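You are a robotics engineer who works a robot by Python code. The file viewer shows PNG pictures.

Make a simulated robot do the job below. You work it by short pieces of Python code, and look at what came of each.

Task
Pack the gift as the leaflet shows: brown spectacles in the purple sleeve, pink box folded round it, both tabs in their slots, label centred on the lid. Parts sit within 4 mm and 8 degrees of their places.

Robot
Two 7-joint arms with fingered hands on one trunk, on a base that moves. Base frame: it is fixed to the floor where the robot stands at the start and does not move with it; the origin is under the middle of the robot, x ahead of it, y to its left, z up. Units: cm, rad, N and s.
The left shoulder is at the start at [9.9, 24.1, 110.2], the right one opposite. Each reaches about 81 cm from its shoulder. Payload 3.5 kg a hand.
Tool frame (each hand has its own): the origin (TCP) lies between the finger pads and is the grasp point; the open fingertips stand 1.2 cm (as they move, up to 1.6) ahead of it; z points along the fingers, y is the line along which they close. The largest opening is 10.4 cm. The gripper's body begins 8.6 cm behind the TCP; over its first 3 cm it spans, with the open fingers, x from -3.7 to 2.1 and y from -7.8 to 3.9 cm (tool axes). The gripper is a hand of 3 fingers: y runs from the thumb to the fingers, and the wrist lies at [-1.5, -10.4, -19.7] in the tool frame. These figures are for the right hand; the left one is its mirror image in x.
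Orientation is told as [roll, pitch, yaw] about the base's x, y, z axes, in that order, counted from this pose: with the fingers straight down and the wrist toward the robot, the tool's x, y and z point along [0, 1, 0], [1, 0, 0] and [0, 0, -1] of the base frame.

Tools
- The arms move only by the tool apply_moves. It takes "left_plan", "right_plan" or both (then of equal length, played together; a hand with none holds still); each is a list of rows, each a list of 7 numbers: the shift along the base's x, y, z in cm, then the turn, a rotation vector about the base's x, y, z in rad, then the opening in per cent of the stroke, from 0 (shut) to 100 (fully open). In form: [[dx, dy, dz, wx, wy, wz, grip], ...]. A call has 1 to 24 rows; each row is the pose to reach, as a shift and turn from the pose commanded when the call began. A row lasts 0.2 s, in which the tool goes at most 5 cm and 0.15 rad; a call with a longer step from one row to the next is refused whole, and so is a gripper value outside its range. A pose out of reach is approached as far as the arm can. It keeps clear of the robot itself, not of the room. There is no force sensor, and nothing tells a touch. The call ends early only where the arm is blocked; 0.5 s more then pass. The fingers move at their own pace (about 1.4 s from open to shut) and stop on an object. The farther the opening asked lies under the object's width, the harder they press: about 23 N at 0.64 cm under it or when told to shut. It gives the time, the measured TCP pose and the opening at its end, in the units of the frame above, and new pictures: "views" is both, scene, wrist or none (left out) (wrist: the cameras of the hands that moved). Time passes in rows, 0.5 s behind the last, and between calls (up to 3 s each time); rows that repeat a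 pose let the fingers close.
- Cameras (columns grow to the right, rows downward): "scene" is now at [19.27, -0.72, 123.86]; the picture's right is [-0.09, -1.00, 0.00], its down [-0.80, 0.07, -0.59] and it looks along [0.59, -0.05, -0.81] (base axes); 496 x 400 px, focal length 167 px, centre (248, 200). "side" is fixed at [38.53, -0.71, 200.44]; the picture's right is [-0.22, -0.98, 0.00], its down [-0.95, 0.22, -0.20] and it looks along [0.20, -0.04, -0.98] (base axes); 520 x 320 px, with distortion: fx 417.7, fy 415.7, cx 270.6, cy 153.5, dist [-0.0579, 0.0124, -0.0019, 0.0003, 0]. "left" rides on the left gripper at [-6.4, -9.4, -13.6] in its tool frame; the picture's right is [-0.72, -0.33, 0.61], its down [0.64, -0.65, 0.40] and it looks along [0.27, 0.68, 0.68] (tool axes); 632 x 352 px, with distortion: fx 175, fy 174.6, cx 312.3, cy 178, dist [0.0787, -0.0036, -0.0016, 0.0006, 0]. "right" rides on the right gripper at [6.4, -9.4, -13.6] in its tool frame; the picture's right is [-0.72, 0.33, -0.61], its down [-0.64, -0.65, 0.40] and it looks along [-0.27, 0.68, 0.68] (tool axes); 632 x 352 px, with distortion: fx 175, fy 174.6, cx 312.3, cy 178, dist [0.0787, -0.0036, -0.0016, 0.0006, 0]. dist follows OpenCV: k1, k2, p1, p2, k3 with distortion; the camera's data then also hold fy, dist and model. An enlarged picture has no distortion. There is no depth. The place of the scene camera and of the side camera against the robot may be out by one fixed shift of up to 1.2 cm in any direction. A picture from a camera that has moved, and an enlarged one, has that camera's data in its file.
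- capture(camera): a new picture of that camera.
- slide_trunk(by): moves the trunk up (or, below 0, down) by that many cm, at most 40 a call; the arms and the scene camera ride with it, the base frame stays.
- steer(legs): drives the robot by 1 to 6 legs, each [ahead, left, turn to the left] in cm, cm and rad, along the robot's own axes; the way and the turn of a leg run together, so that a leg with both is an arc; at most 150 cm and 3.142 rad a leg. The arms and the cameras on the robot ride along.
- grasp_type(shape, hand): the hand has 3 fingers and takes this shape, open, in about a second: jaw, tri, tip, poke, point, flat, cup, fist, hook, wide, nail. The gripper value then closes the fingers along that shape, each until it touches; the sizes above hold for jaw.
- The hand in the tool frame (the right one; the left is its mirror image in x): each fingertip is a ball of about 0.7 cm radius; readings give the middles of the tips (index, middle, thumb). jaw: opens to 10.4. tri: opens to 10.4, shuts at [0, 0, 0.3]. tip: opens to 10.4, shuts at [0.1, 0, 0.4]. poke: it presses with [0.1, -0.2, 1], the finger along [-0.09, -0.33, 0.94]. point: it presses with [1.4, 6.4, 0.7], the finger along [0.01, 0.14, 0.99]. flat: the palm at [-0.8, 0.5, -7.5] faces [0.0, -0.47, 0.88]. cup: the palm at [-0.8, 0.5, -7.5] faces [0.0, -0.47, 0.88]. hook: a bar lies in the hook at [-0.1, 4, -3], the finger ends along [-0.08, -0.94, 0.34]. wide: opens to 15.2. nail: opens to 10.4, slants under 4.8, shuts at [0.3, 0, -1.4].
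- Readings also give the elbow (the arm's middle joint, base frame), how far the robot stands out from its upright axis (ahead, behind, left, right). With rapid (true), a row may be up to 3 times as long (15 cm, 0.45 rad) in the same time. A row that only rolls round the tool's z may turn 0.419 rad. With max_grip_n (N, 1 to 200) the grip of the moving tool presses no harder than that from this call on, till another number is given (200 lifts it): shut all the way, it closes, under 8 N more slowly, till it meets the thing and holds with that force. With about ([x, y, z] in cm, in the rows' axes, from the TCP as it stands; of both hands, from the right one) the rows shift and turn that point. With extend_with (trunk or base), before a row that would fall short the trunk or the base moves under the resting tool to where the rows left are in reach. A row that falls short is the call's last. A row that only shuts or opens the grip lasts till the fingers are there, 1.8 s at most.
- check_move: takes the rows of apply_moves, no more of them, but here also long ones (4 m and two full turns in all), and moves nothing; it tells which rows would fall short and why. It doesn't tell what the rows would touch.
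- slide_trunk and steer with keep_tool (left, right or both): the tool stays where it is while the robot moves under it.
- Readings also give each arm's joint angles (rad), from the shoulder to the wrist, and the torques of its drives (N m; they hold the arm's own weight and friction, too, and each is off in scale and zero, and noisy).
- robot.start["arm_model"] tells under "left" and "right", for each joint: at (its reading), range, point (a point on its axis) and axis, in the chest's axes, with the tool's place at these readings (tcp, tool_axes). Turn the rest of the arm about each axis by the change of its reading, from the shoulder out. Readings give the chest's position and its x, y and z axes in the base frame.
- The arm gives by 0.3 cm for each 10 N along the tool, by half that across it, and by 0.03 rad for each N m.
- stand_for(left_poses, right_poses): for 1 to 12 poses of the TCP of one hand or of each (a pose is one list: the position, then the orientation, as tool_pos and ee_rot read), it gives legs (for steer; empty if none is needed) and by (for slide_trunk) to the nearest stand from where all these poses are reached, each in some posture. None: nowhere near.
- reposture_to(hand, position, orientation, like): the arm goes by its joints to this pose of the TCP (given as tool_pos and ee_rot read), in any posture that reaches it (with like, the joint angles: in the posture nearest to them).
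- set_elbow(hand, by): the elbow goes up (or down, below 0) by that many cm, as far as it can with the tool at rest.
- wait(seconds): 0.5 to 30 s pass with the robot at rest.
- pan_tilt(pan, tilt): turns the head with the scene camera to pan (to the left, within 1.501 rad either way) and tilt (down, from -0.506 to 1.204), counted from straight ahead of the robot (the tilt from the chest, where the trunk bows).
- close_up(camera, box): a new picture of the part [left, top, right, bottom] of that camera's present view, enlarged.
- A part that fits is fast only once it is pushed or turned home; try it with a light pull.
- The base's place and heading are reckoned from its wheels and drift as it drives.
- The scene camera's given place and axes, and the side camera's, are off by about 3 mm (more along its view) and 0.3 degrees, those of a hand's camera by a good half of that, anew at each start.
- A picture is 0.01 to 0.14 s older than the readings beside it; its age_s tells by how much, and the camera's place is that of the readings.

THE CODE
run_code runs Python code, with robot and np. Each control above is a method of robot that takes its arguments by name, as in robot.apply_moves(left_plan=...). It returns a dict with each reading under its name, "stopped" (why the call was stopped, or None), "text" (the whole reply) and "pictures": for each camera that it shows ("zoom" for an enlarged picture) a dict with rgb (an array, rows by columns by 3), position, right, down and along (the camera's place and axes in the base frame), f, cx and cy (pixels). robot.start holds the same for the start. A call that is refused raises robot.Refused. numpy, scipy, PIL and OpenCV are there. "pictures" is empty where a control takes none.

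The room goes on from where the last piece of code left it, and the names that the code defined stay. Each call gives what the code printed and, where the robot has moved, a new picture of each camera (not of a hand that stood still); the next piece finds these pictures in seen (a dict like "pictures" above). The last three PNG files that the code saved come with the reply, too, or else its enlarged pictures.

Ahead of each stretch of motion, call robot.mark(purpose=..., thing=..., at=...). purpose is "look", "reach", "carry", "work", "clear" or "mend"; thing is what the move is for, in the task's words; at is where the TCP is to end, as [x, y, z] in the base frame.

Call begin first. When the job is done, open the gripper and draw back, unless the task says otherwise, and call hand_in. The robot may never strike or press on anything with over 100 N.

Request:
begin()

```text
The code runs in /workdir/runs/start0.
t: 0.0
left_tool_pos: [52.87, 6.2, 125.7]
left_ee_rot: [-0.001, 0.0, -0.001]
left_gripper_width: 10.38
left_shape: jaw
left_fingertips: [[-0.59, 5.82, 0.29], [1.06, 5.93, 0.4], [0.0, -5.91, 0.2]]
left_joint angles: [2.309, 0.176, -1.026, 1.236, 1.251, -2.011, 0.953]
left_joint torques: [9.6, 1.46, 5.55, -1.55, -0.29, 0.27, -0.13]
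left_elbow: [35.4, 27.2, 126.14]
right_tool_pos: [43.58, -28.04, 112.53]
right_ee_rot: [0.0, 0.0, 0.0]
right_gripper_width: 10.37
right_shape: jaw
right_fingertips: [[0.59, 5.87, 0.24], [-1.16, 5.86, 0.38], [-0.01, -5.9, 0.13]]
right_joint angles: [1.841, 1.03, -0.703, 2.161, 1.499, -2.011, 0.984]
right_joint torques: [8.1, -0.94, 3.44, -1.81, -0.42, 0.47, 0.07]
right_elbow: [26.97, -48.78, 113.3]
trunk travel left (down, up): [-20.0, 55.4]
robot x, y, heading: [0.23, -0.09, -0.003]
stands out: [60.4, 24.0, 34.5, 56.5]
chest position: [8.03, -0.03, 110.61]
chest axes: [[0.9752, 0.0, -0.2213], [0.0, 1.0, 0.0], [0.2213, 0.0, 0.9752]]
head pan, tilt: [-0.091, 0.941]
at 0 s; pictures: scene, right, left, side
```

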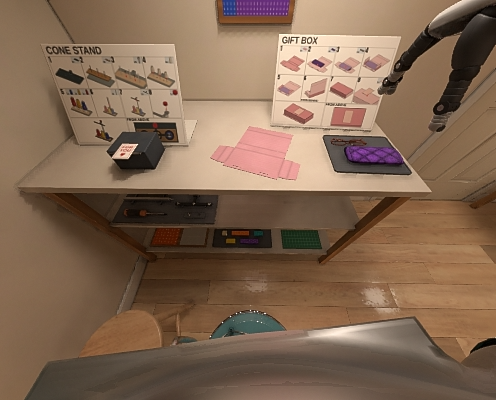

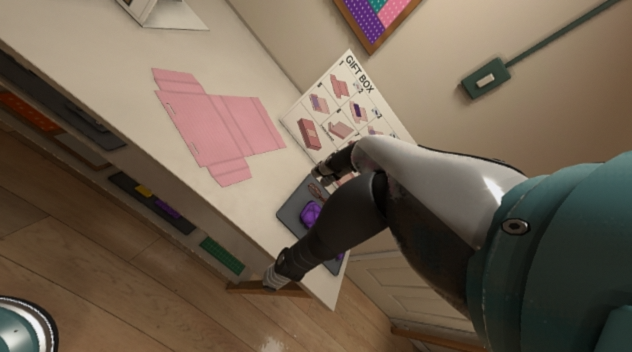

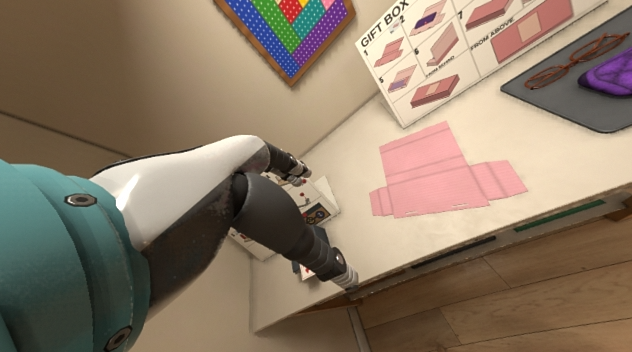

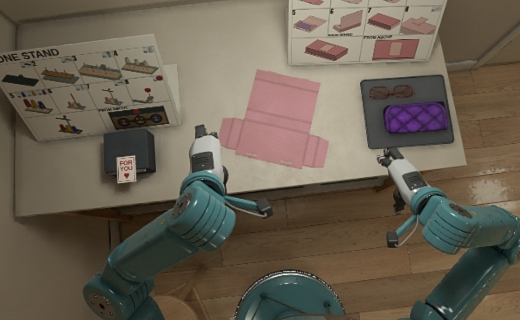

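```python
from PIL import Image
import cv2
def save(p,name,s=1):
    im=Image.fromarray(np.asarray(p['rgb']).astype(np.uint8))
    if s!=1: im=im.resize((int(im.width*s),int(im.height*s)),Image.LANCZOS)
    im.save(name)
r=robot.close_up(camera='scene',box=[270,28,410,136]); z=r['pictures']['zoom']; print(z['rgb'].shape, {k:v for k,v in z.items() if k!='rgb'}); save(z,'leaf.png',2)
r=robot.close_up(camera='side',box=[280,0,450,75]); z=r['pictures']['zoom']; print(z['rgb'].shape); save(z,'leaf2.png',2)
r=robot.close_up(camera='left',box=[350,0,632,135]); z=r['pictures']['zoom']; print(z['rgb'].shape); save(z,'leaf3.png',2)
print(robot.start.keys())
print(robot.start['arm_model'])
```

```text
(400, 496, 3) {'position': array([ 19.27,  -0.72, 123.86]), 'right': array([-0.0904, -0.9959,  0.    ]), 'down': array([-0.8045,  0.073 , -0.5895]), 'along': array([ 0.587 , -0.0533, -0.8078]), 'f': 592.4, 'cx': -77.9, 'cy': 618.1, 'age_s': 0.023}
(321, 520, 3)
(351, 632, 3)
dict_keys(['stopped', 'text', 't', 'left_tool_pos', 'left_ee_rot', 'left_gripper_width', 'left_shape', 'left_fingertips', 'left_joint angles', 'left_joint torques', 'left_elbow', 'right_tool_pos', 'right_ee_rot', 'right_gripper_width', 'right_shape', 'right_fingertips', 'right_joint angles', 'right_joint torques', 'right_elbow', 'trunk travel left (down, up)', 'robot x, y, heading', 'stands out', 'chest position', 'chest axes', 'head pan, tilt', 'pictures', 'arm_model'])
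{'left': {'at': [2.30925, 0.17628, -1.02556, 1.23604, 1.25227, -2.0101, 0.95225], 'range': [[-1.15192, 2.96706], [-0.40143, 2.56563], [-2.56563, 2.56563], [0.03491, 2.51327], [-2.86234, 2.86234], [-2.00713, 2.00713], [-3.00197, 3.00197]], 'point': [[2.0, 17.35, 0.0], [2.0, 24.05, 0.0], [8.59, 25.64, 6.0], [23.27, 26.92, 21.38], [25.6, 21.63, 28.74], [25.87, 7.67, 41.52], [30.07, 7.67, 37.97]], 'axis': [[0.0, -1.0, 0.0], [-0.6732, 0.0, 0.7395], [-0.728, -0.1754, -0.6627], [0.6428, -0.5106, -0.571], [-0.0142, 0.7374, -0.6754], [-0.526, -0.5799, -0.6221], [-0.7636, -0.0001, 0.6457]], 'slides': [False, False, False, False, False, False, False], 'tcp': [40.42, 6.16, 24.6], 'tool_axes': [[-0.0001, 1.0, 0.0], [0.9752, 0.0001, 0.2213], [0.2213, 0.0, -0.9752]]}, 'right': {'at': [1.84132, 1.0294, -0.70389, 2.16142, 1.49941, -2.00992, 0.98454], 'range': [[-1.15192, 2.96706], [-0.40143, 2.56563], [-2.56563, 2.56563], [0.03491, 2.51327], [-2.86234, 2.86234], [-2.00713, 2.00713], [-3.00197, 3.00197]], 'point': [[2.0, -17.35, 0.0], [2.0, -24.05, 0.0], [6.49, -31.81, 1.25], [17.93, -48.94, 6.69], [19.63, -43.73, 14.28], [19.59, -29.45, 26.71], [23.79, -29.45, 23.16]], 'axis': [[0.0, -1.0, 0.0], [0.2672, 0.0, -0.9636], [0.4966, -0.857, 0.1377], [-0.8025, -0.3928, 0.4491], [-0.0018, 0.7543, 0.6566], [0.538, -0.5527, 0.6364], [0.7637, 0.0, -0.6456]], 'slides': [False, False, False, False, False, False, False], 'tcp': [34.15, -27.95, 9.79], 'tool_axes': [[-0.0003, 1.0, -0.0005], [0.9752, 0.0004, 0.2214], [0.2214, -0.0004, -0.9752]]}}
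at 0 s; pictures: leaf.png, leaf2.png, leaf3.png
```

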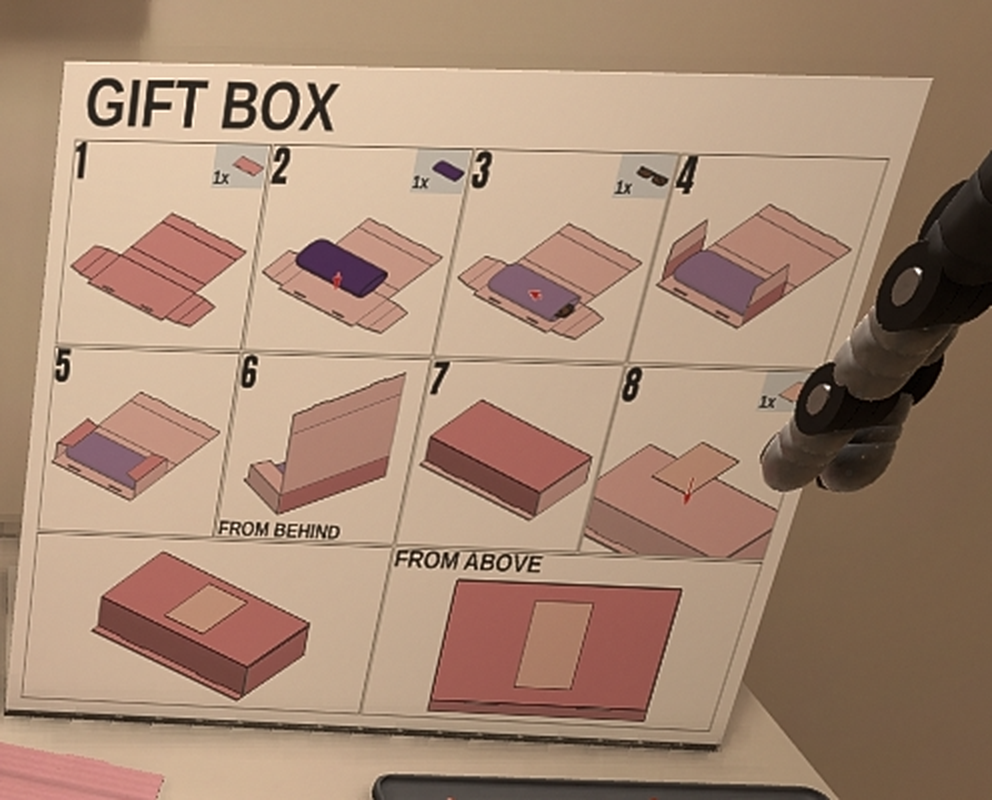

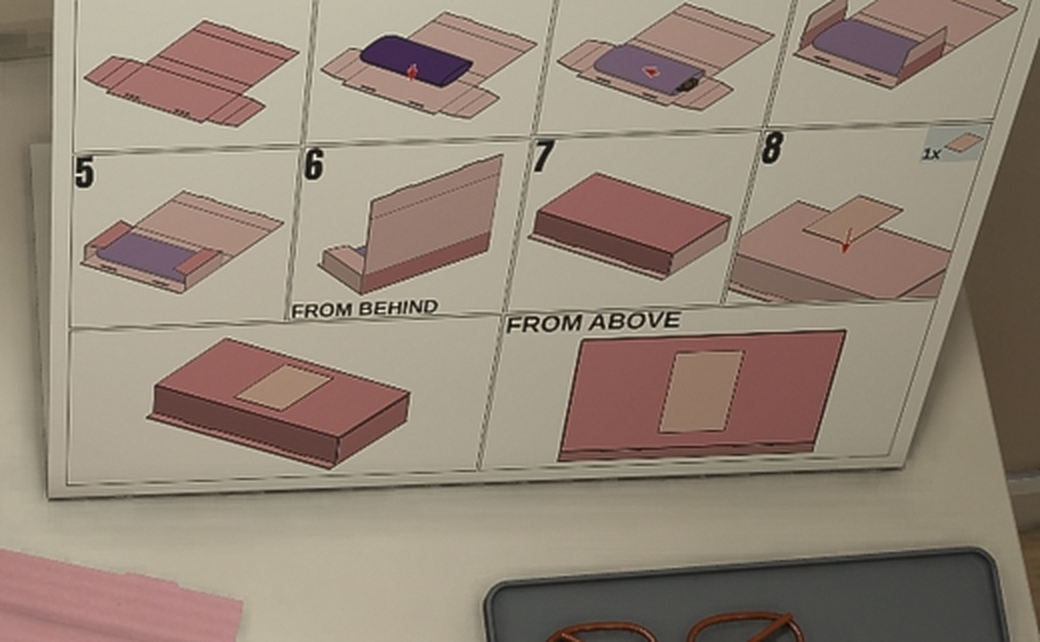

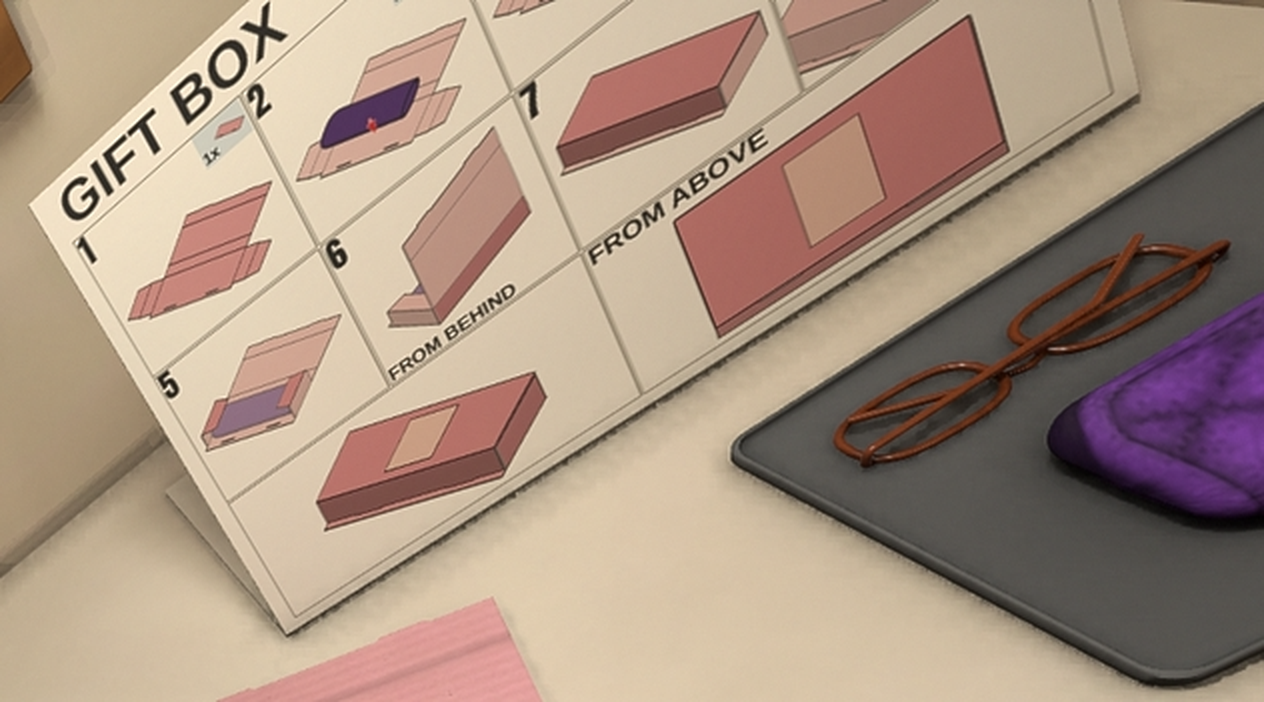

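```python
def cu(cam,box,name=None,s=2):
    r=robot.close_up(camera=cam,box=box); z=r['pictures']['zoom']
    if name: save(z,name,s)
    return z
cu('scene',[276,44,342,100],'a.png');cu('scene',[330,44,396,100],'b.png');cu('scene',[272,72,396,132],'c.png',2.5)
```

```text
at 0 s; pictures: a.png, b.png, c.png
```

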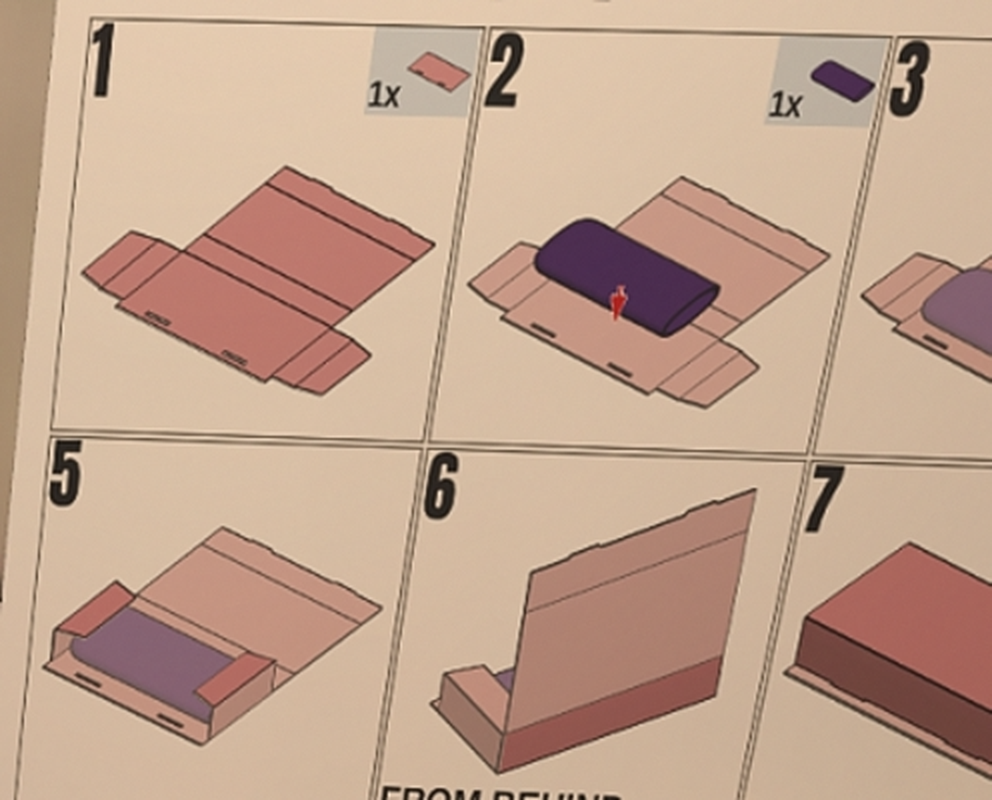

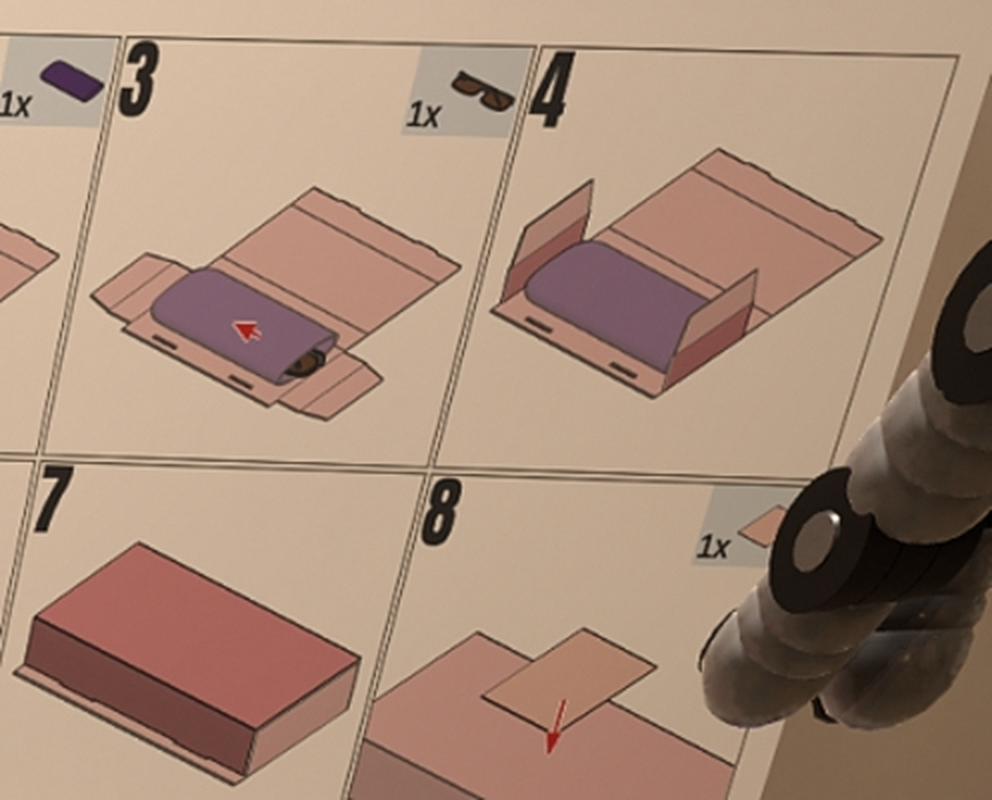

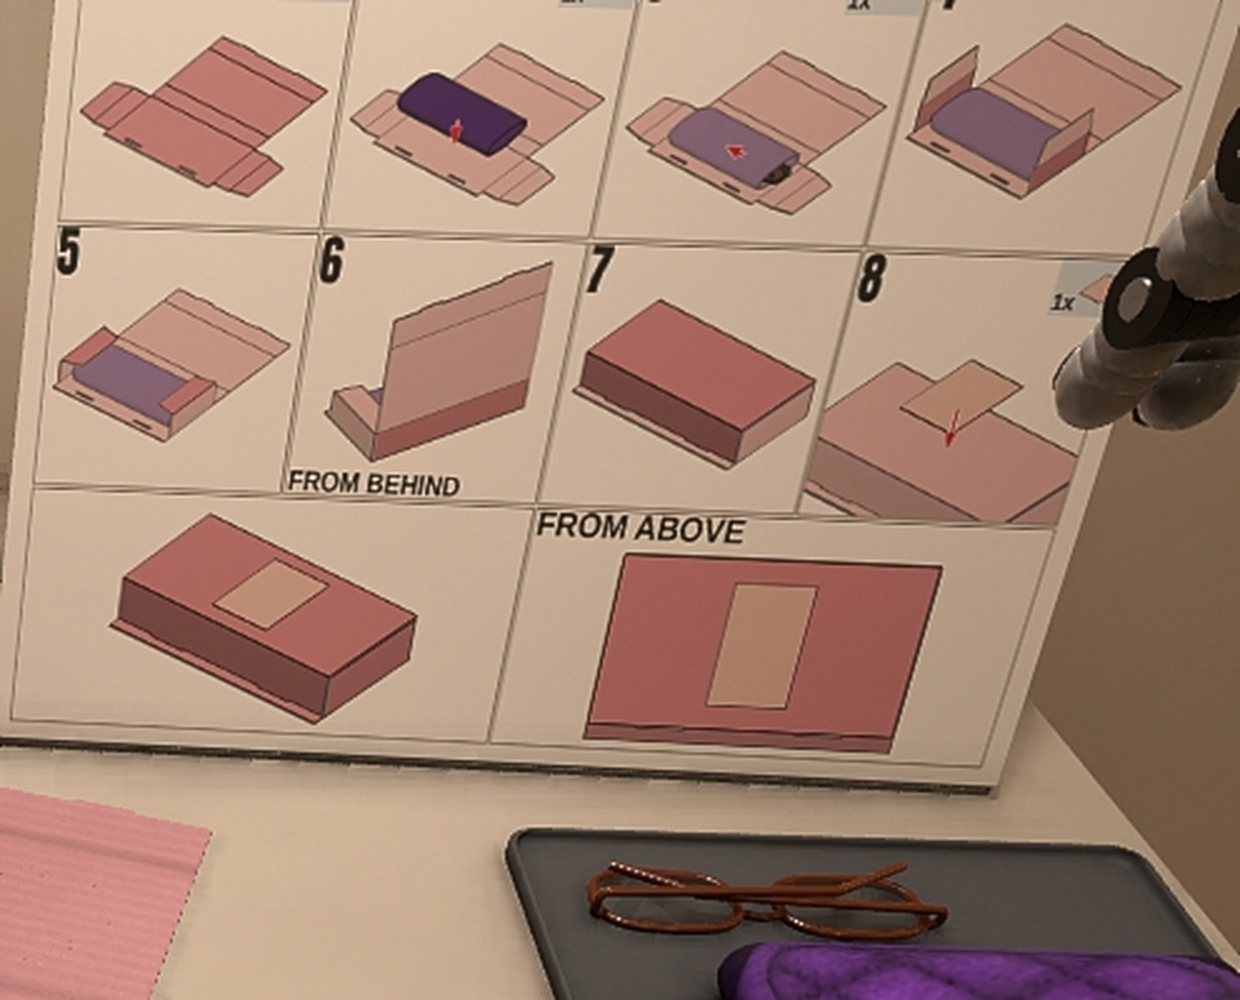

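```python
zb=cu('side',[200,60,350,180],'a.png',2.5);zt=cu('side',[350,65,470,155],'b.png',2.5);zl=cu('side',[85,120,175,195],'c.png',2)
```

```text
at 0 s; pictures: a.png, b.png, c.png
```

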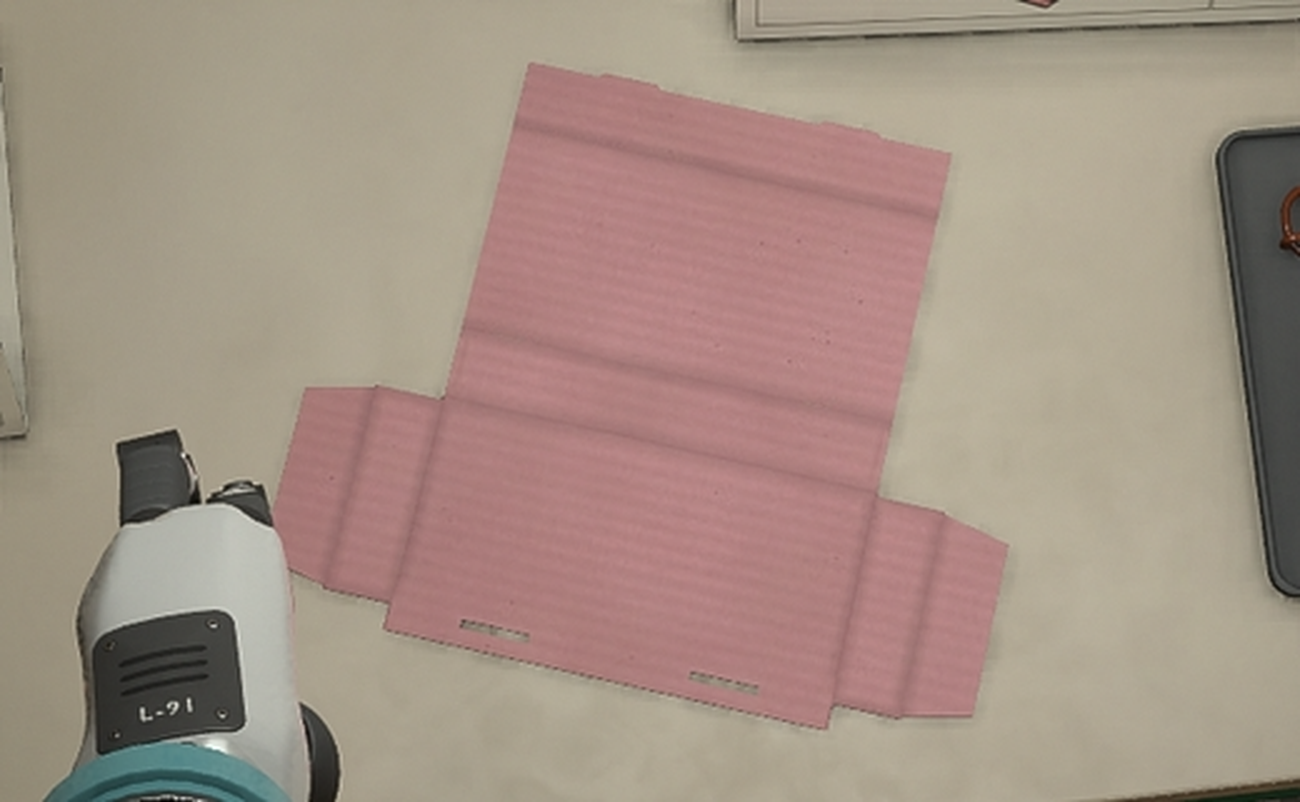

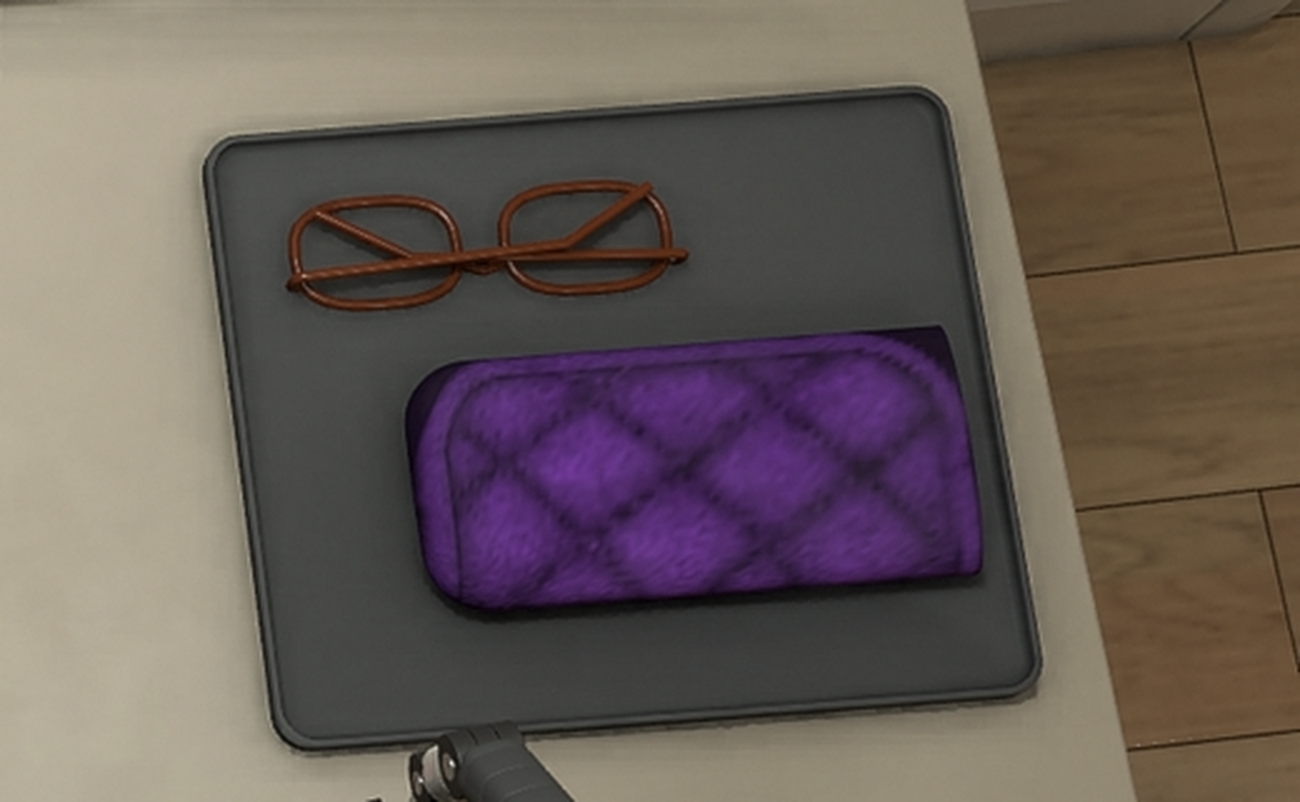

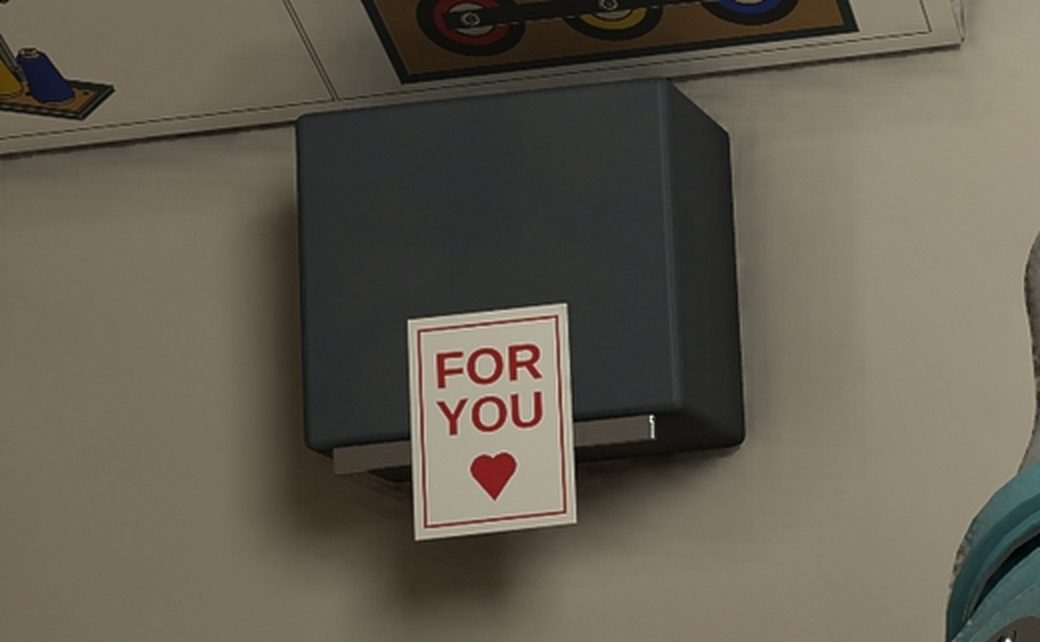

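```python
sb=cu('scene',[205,112,305,192],'a.png',2.5);st=cu('scene',[318,118,418,190],'b.png',2.5);sl=cu('scene',[98,122,178,184],'c.png',2)
```

```text
at 0 s; pictures: a.png, b.png, c.png
```

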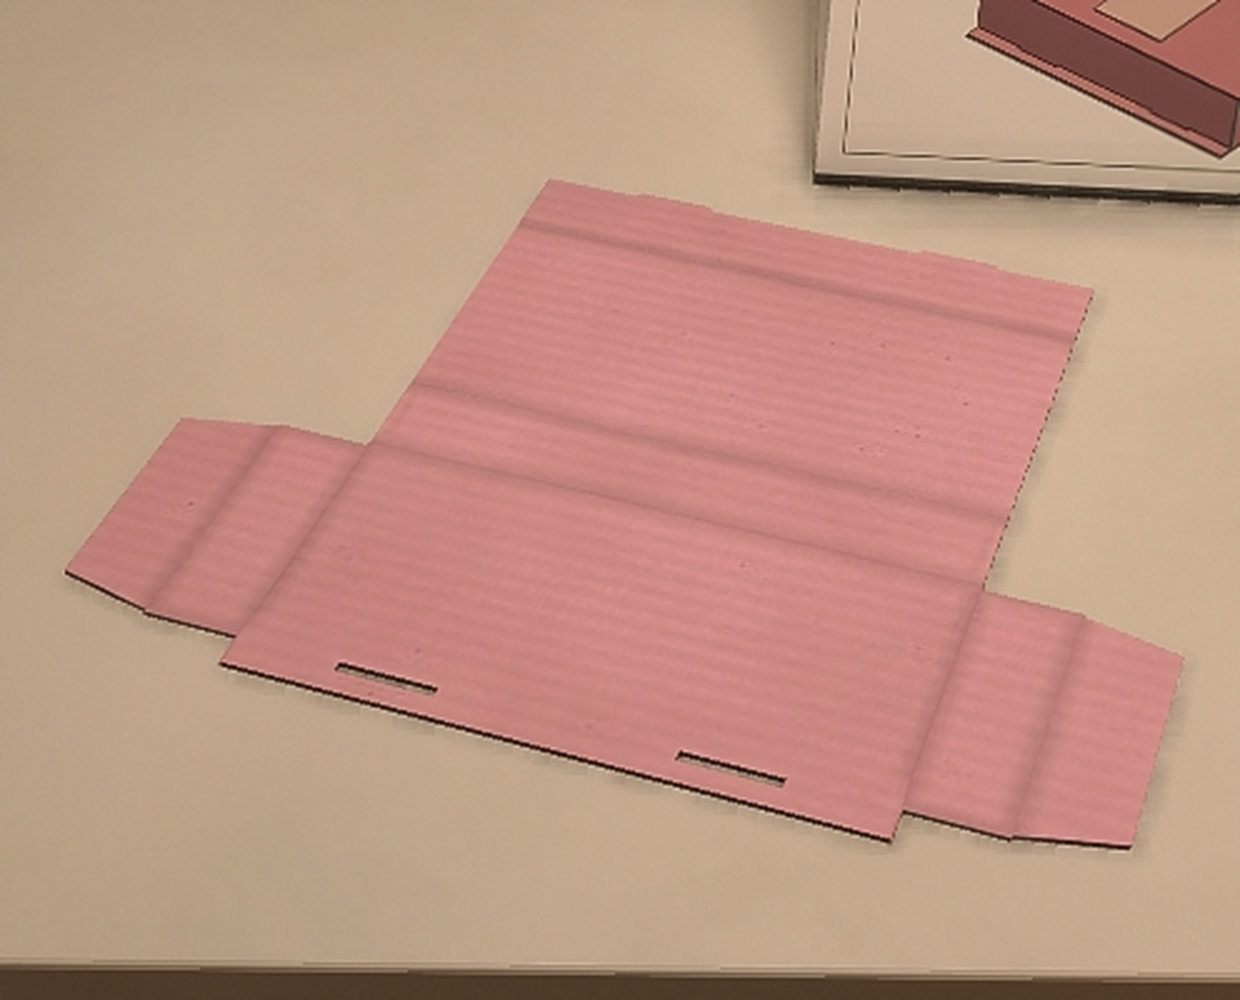

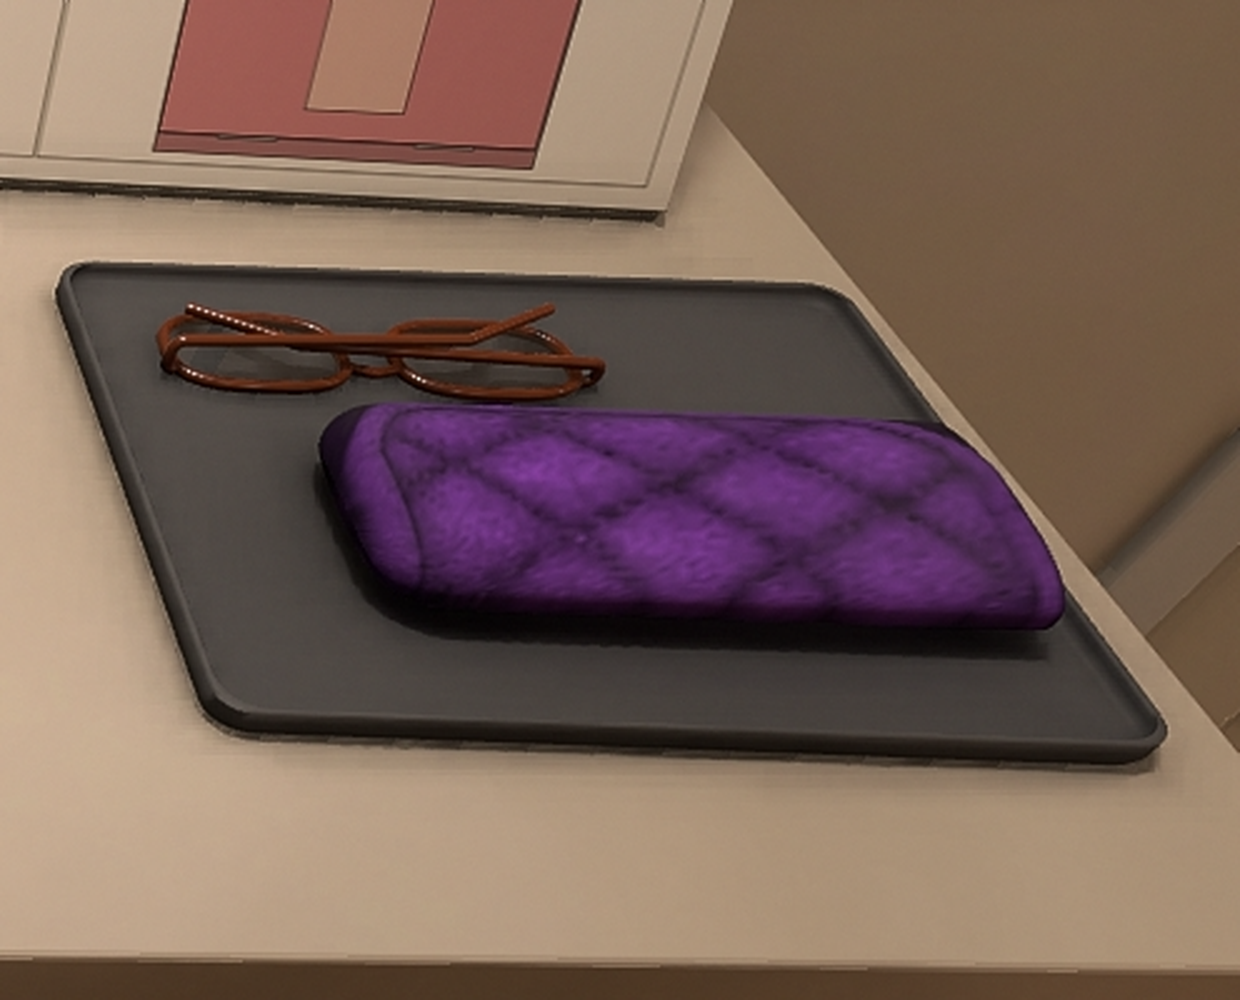

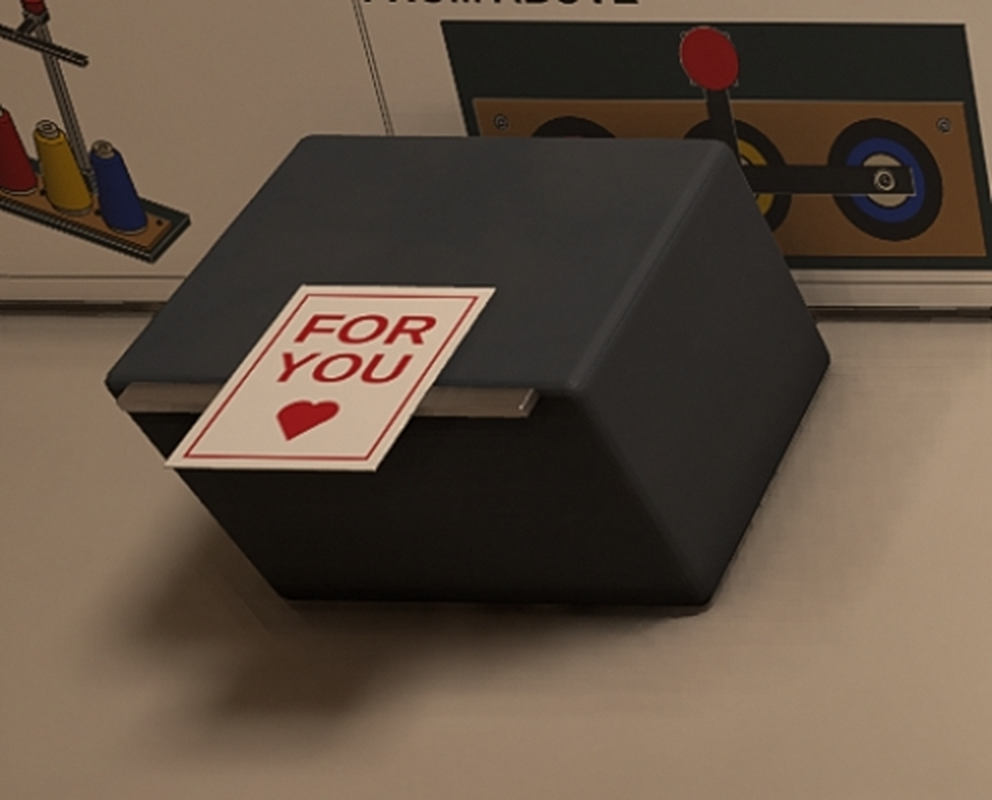

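```python
lb=cu('left',[355,110,545,230],'a.png',2);rb=cu('right',[135,55,305,200],'b.png',2);lt=cu('left',[490,10,632,140],'c.png',2)
for z in (lb,rb,lt,zb,sb): print({k:v for k,v in z.items() if k!='rgb'}, z['rgb'].shape)
print({k:v for k,v in robot.start['pictures']['left'].items() if k!='rgb'})
```

```text
{'position': array([ 43.22,  -0.29, 139.18]), 'right': array([-0.3242, -0.7204, -0.6131]), 'down': array([-0.6535,  0.6392, -0.4054]), 'along': array([ 0.6839,  0.2692, -0.678 ]), 'f': 518.2, 'cx': -57.2, 'cy': 198.1, 'age_s': 0.018} (351, 632, 3)
{'position': array([ 33.81, -21.75, 126.  ]), 'right': array([ 0.3247, -0.7193,  0.6141]), 'down': array([-0.6535, -0.6401, -0.4041]), 'along': array([ 0.6838, -0.2701, -0.6779]), 'f': 436.7, 'cx': 532.1, 'cy': 295.9, 'age_s': 0.034} (351, 632, 3)
{'position': array([ 43.22,  -0.29, 139.18]), 'right': array([-0.3242, -0.7204, -0.6131]), 'down': array([-0.6535,  0.6392, -0.4054]), 'along': array([ 0.6839,  0.2692, -0.678 ]), 'f': 519.2, 'cx': -261.7, 'cy': 445.6, 'age_s': 0.018} (351, 632, 3)
{'position': array([ 38.53,  -0.71, 200.44]), 'right': array([-0.2217, -0.9751,  0.    ]), 'down': array([-0.9548,  0.2171, -0.203 ]), 'along': array([ 0.1979, -0.045 , -0.9792]), 'f': 1108.6, 'cx': 248.1, 'cy': 250.0, 'age_s': 0.052} (321, 520, 3)
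{'position': array([ 19.27,  -0.72, 123.86]), 'right': array([-0.0904, -0.9959,  0.    ]), 'down': array([-0.8045,  0.073 , -0.5895]), 'along': array([ 0.587 , -0.0533, -0.8078]), 'f': 829.4, 'cx': 213.3, 'cy': 438.1, 'age_s': 0.023} (400, 496, 3)
{'position': array([ 43.22,  -0.29, 139.18]), 'right': array([-0.3242, -0.7204, -0.6131]), 'down': array([-0.6535,  0.6392, -0.4054]), 'along': array([ 0.6839,  0.2692, -0.678 ]), 'f': 175.0, 'cx': 312.3, 'cy': 178.0, 'fy': 174.6, 'dist': array([ 0.0787, -0.0036, -0.0016,  0.0006,  0.    ]), 'model': 'radial', 'age_s': 0.018}
at 0 s; pictures: a.png, b.png, c.png
```

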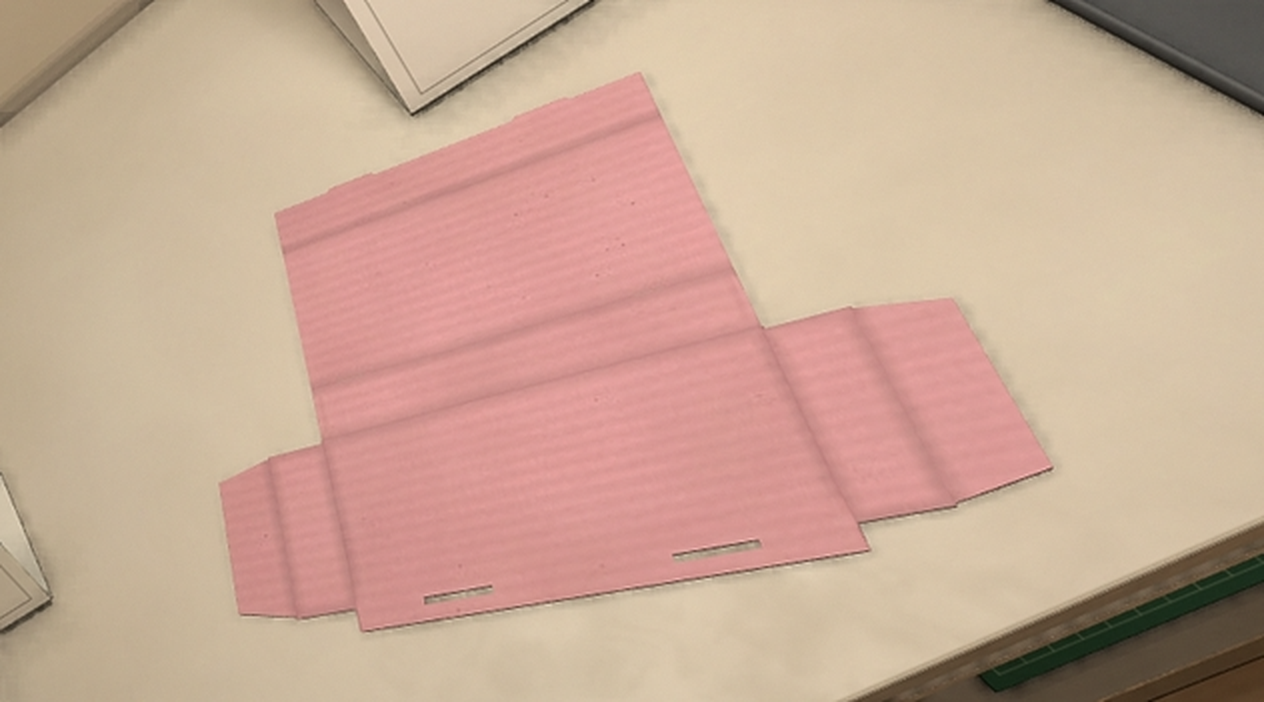

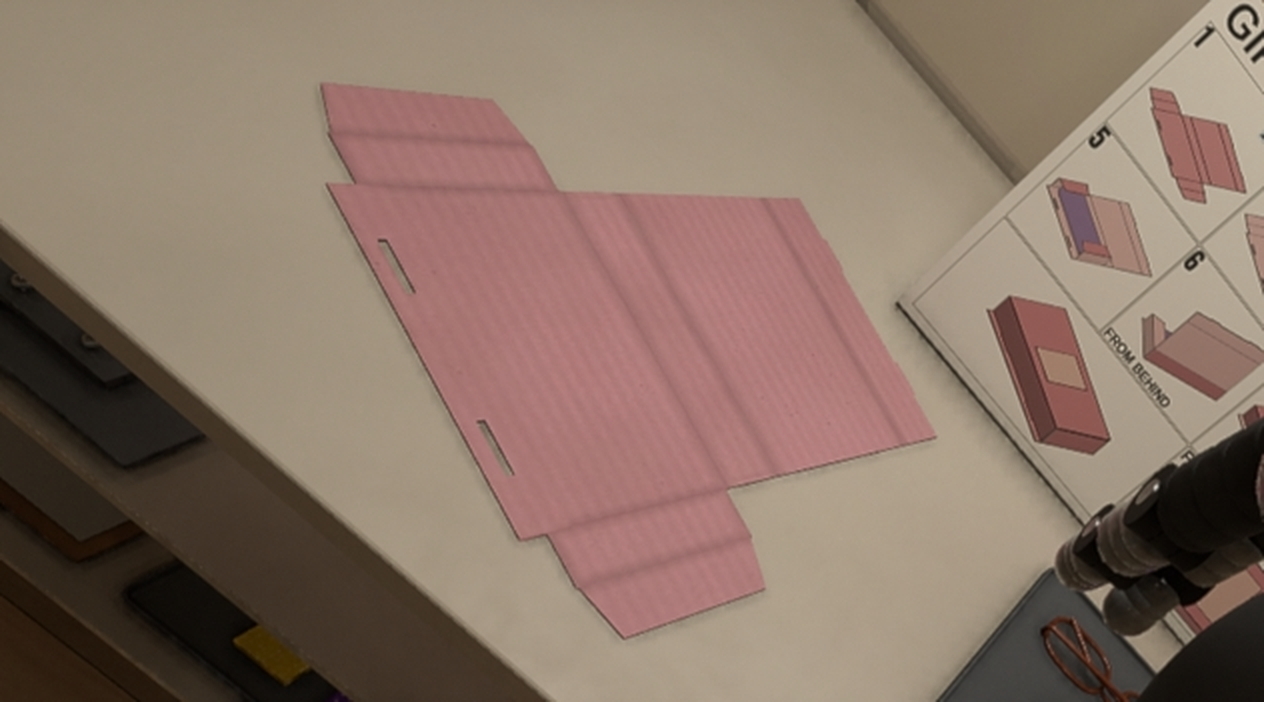

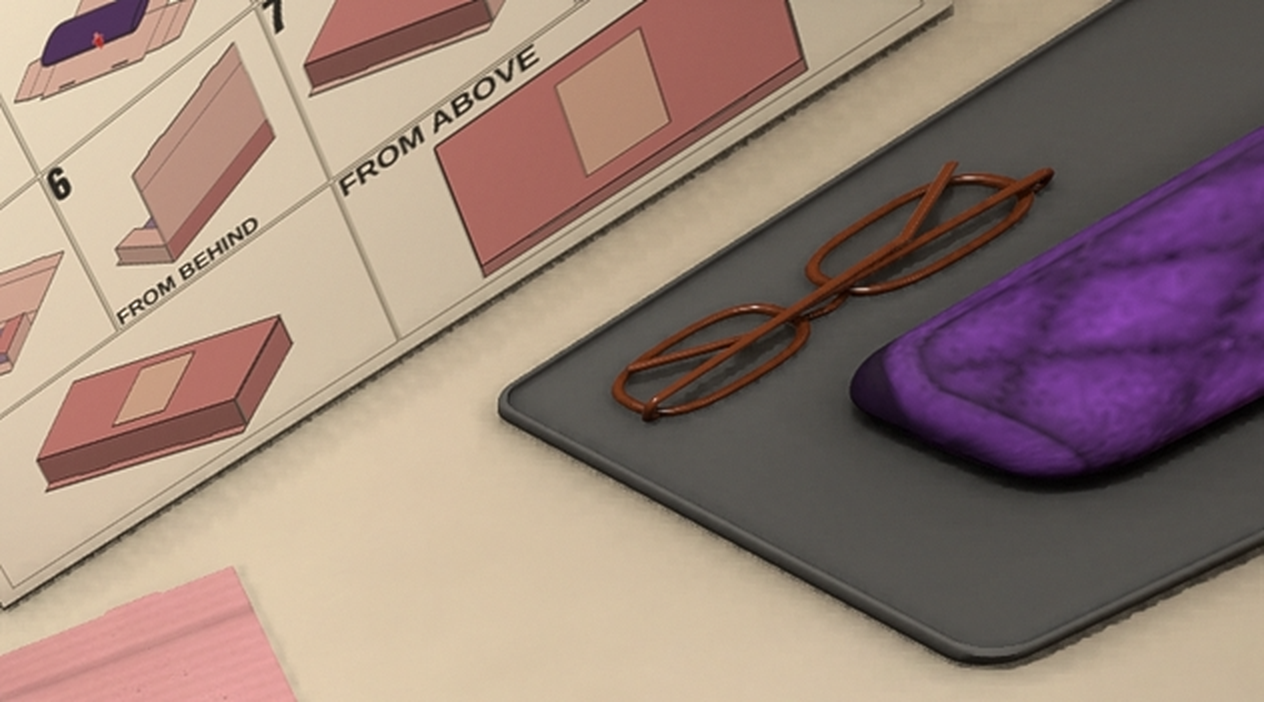

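```python
def ray(p,u,v,s=1):
    u=u/s; v=v/s
    x=(u-p['cx'])/p['f']; y=(v-p['cy'])/p.get('fy',p['f'])
    if 'dist' in p and p['dist'] is not None:
        K=np.array([[p['f'],0,p['cx']],[0,p.get('fy',p['f']),p['cy']],[0,0,1.]])
        x,y=cv2.undistortPointsIter(np.array([[[u,v]]],float),K,np.array(p['dist'],float),None,None,(3,100,1e-9))[0,0]
    d=np.array(p['along'])+x*np.array(p['right'])+y*np.array(p['down'])
    return np.array(p['position'],float),d/np.linalg.norm(d)
def tri(rays):
    A=np.zeros((3,3));b=np.zeros(3)
    for o,d in rays:
        M=np.eye(3)-np.outer(d,d);A+=M;b+=M@o
    X=np.linalg.solve(A,b)
    return X,[np.linalg.norm((np.eye(3)-np.outer(d,d))@(X-o)) for o,d in rays]
def onz(r,z):
    o,d=r; return o+d*(z-o[2])/d[2]
np.set_printoptions(precision=2,suppress=True,linewidth=150)
pts={ # side, scene, left, right
'farL':[(529,62),(550,179),(275,212),(802,198)],
'farR':[(952,154),(1094,290),(641,71),(936,437)],
'nearL':[(386,628),(220,661),(361,630),(326,183)],
'nearR':[(828,728),(892,838),(870,549),(521,540)],
'RflapFar':[(1008,545),(1185,657),(954,297),(765,589)],
'RflapNear':[(972,716),(1131,845),(1053,467),(625,638)],
'LflapFar':[(305,388),(182,418),(219,483),(493,99)],
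'inL':[(444,398),(368,444),(322,442),(556,190)],
'inR':[(878,497),(984,591),(764,328),(728,489)],
}
for k,v in pts.items():
    R=[ray(zb,*v[0],2.5),ray(sb,*v[1],2.5),ray(lb,*v[2],2),ray(rb,*v[3],2)]
    X,e=tri(R);X2,e2=tri(R[2:]);X3,e3=tri(R[:2])
    print(k,X,np.array(e),'| hands',X2,np.array(e2),'| fixed',X3,np.array(e3))
```

```text
farL [87.86 -7.63 84.19] [0.19 0.19 0.23 0.28] | hands [87.02 -7.67 85.03] [0.11 0.11] | fixed [88.17 -7.68 83.82] [0.11 0.11]
farR [ 79.4  -25.09  84.04] [0.23 0.23 0.43 0.32] | hands [ 78.52 -24.92  84.87] [0.25 0.25] | fixed [ 79.74 -25.11  83.84] [0.12 0.12]
nearL [63.51  4.04 84.61] [0.59 0.1  0.14 0.5 ] | hands [63.02  4.07 85.09] [0.18 0.18] | fixed [64.17  3.91 83.92] [0.14 0.14]
nearR [ 55.07 -13.39  84.55] [0.62 0.15 0.33 0.48] | hands [ 54.53 -13.33  85.1 ] [0.17 0.17] | fixed [ 55.78 -13.6   83.87] [0.11 0.11]
RflapFar [ 61.28 -23.    84.29] [0.46 0.25 0.45 0.44] | hands [ 60.58 -22.88  85.04] [0.23 0.23] | fixed [ 61.83 -23.11  83.93] [0.08 0.08]
RflapNear [ 54.26 -19.56  84.48] [0.56 0.24 0.4  0.45] | hands [ 53.69 -19.49  85.08] [0.17 0.17] | fixed [ 54.92 -19.73  83.92] [0.08 0.08]
LflapFar [74.93  5.24 84.43] [0.42 0.15 0.1  0.42] | hands [74.32  5.19 85.09] [0.13 0.13] | fixed [75.44  5.13 83.91] [0.1 0.1]
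inL [73.09 -0.5  84.38] [0.51 0.08 0.15 0.54] | hands [72.39 -0.49 85.09] [0.24 0.24] | fixed [73.68 -0.66 83.86] [0.14 0.14]
inR [ 64.69 -18.02  84.24] [0.38 0.17 0.36 0.31] | hands [ 64.02 -17.94  85.  ] [0.14 0.14] | fixed [ 65.17 -18.13  83.87] [0.1 0.1]
at 0 s; pictures: none, as the robot has not moved
```

```python
cu('scene',[370,0,496,140],'a.png',2);cu('left',[250,130,380,310],'b.png',2);cu('right',[250,130,380,300],'c.png',2)
```

```text
at 0 s; pictures: a.png, b.png, c.png
```

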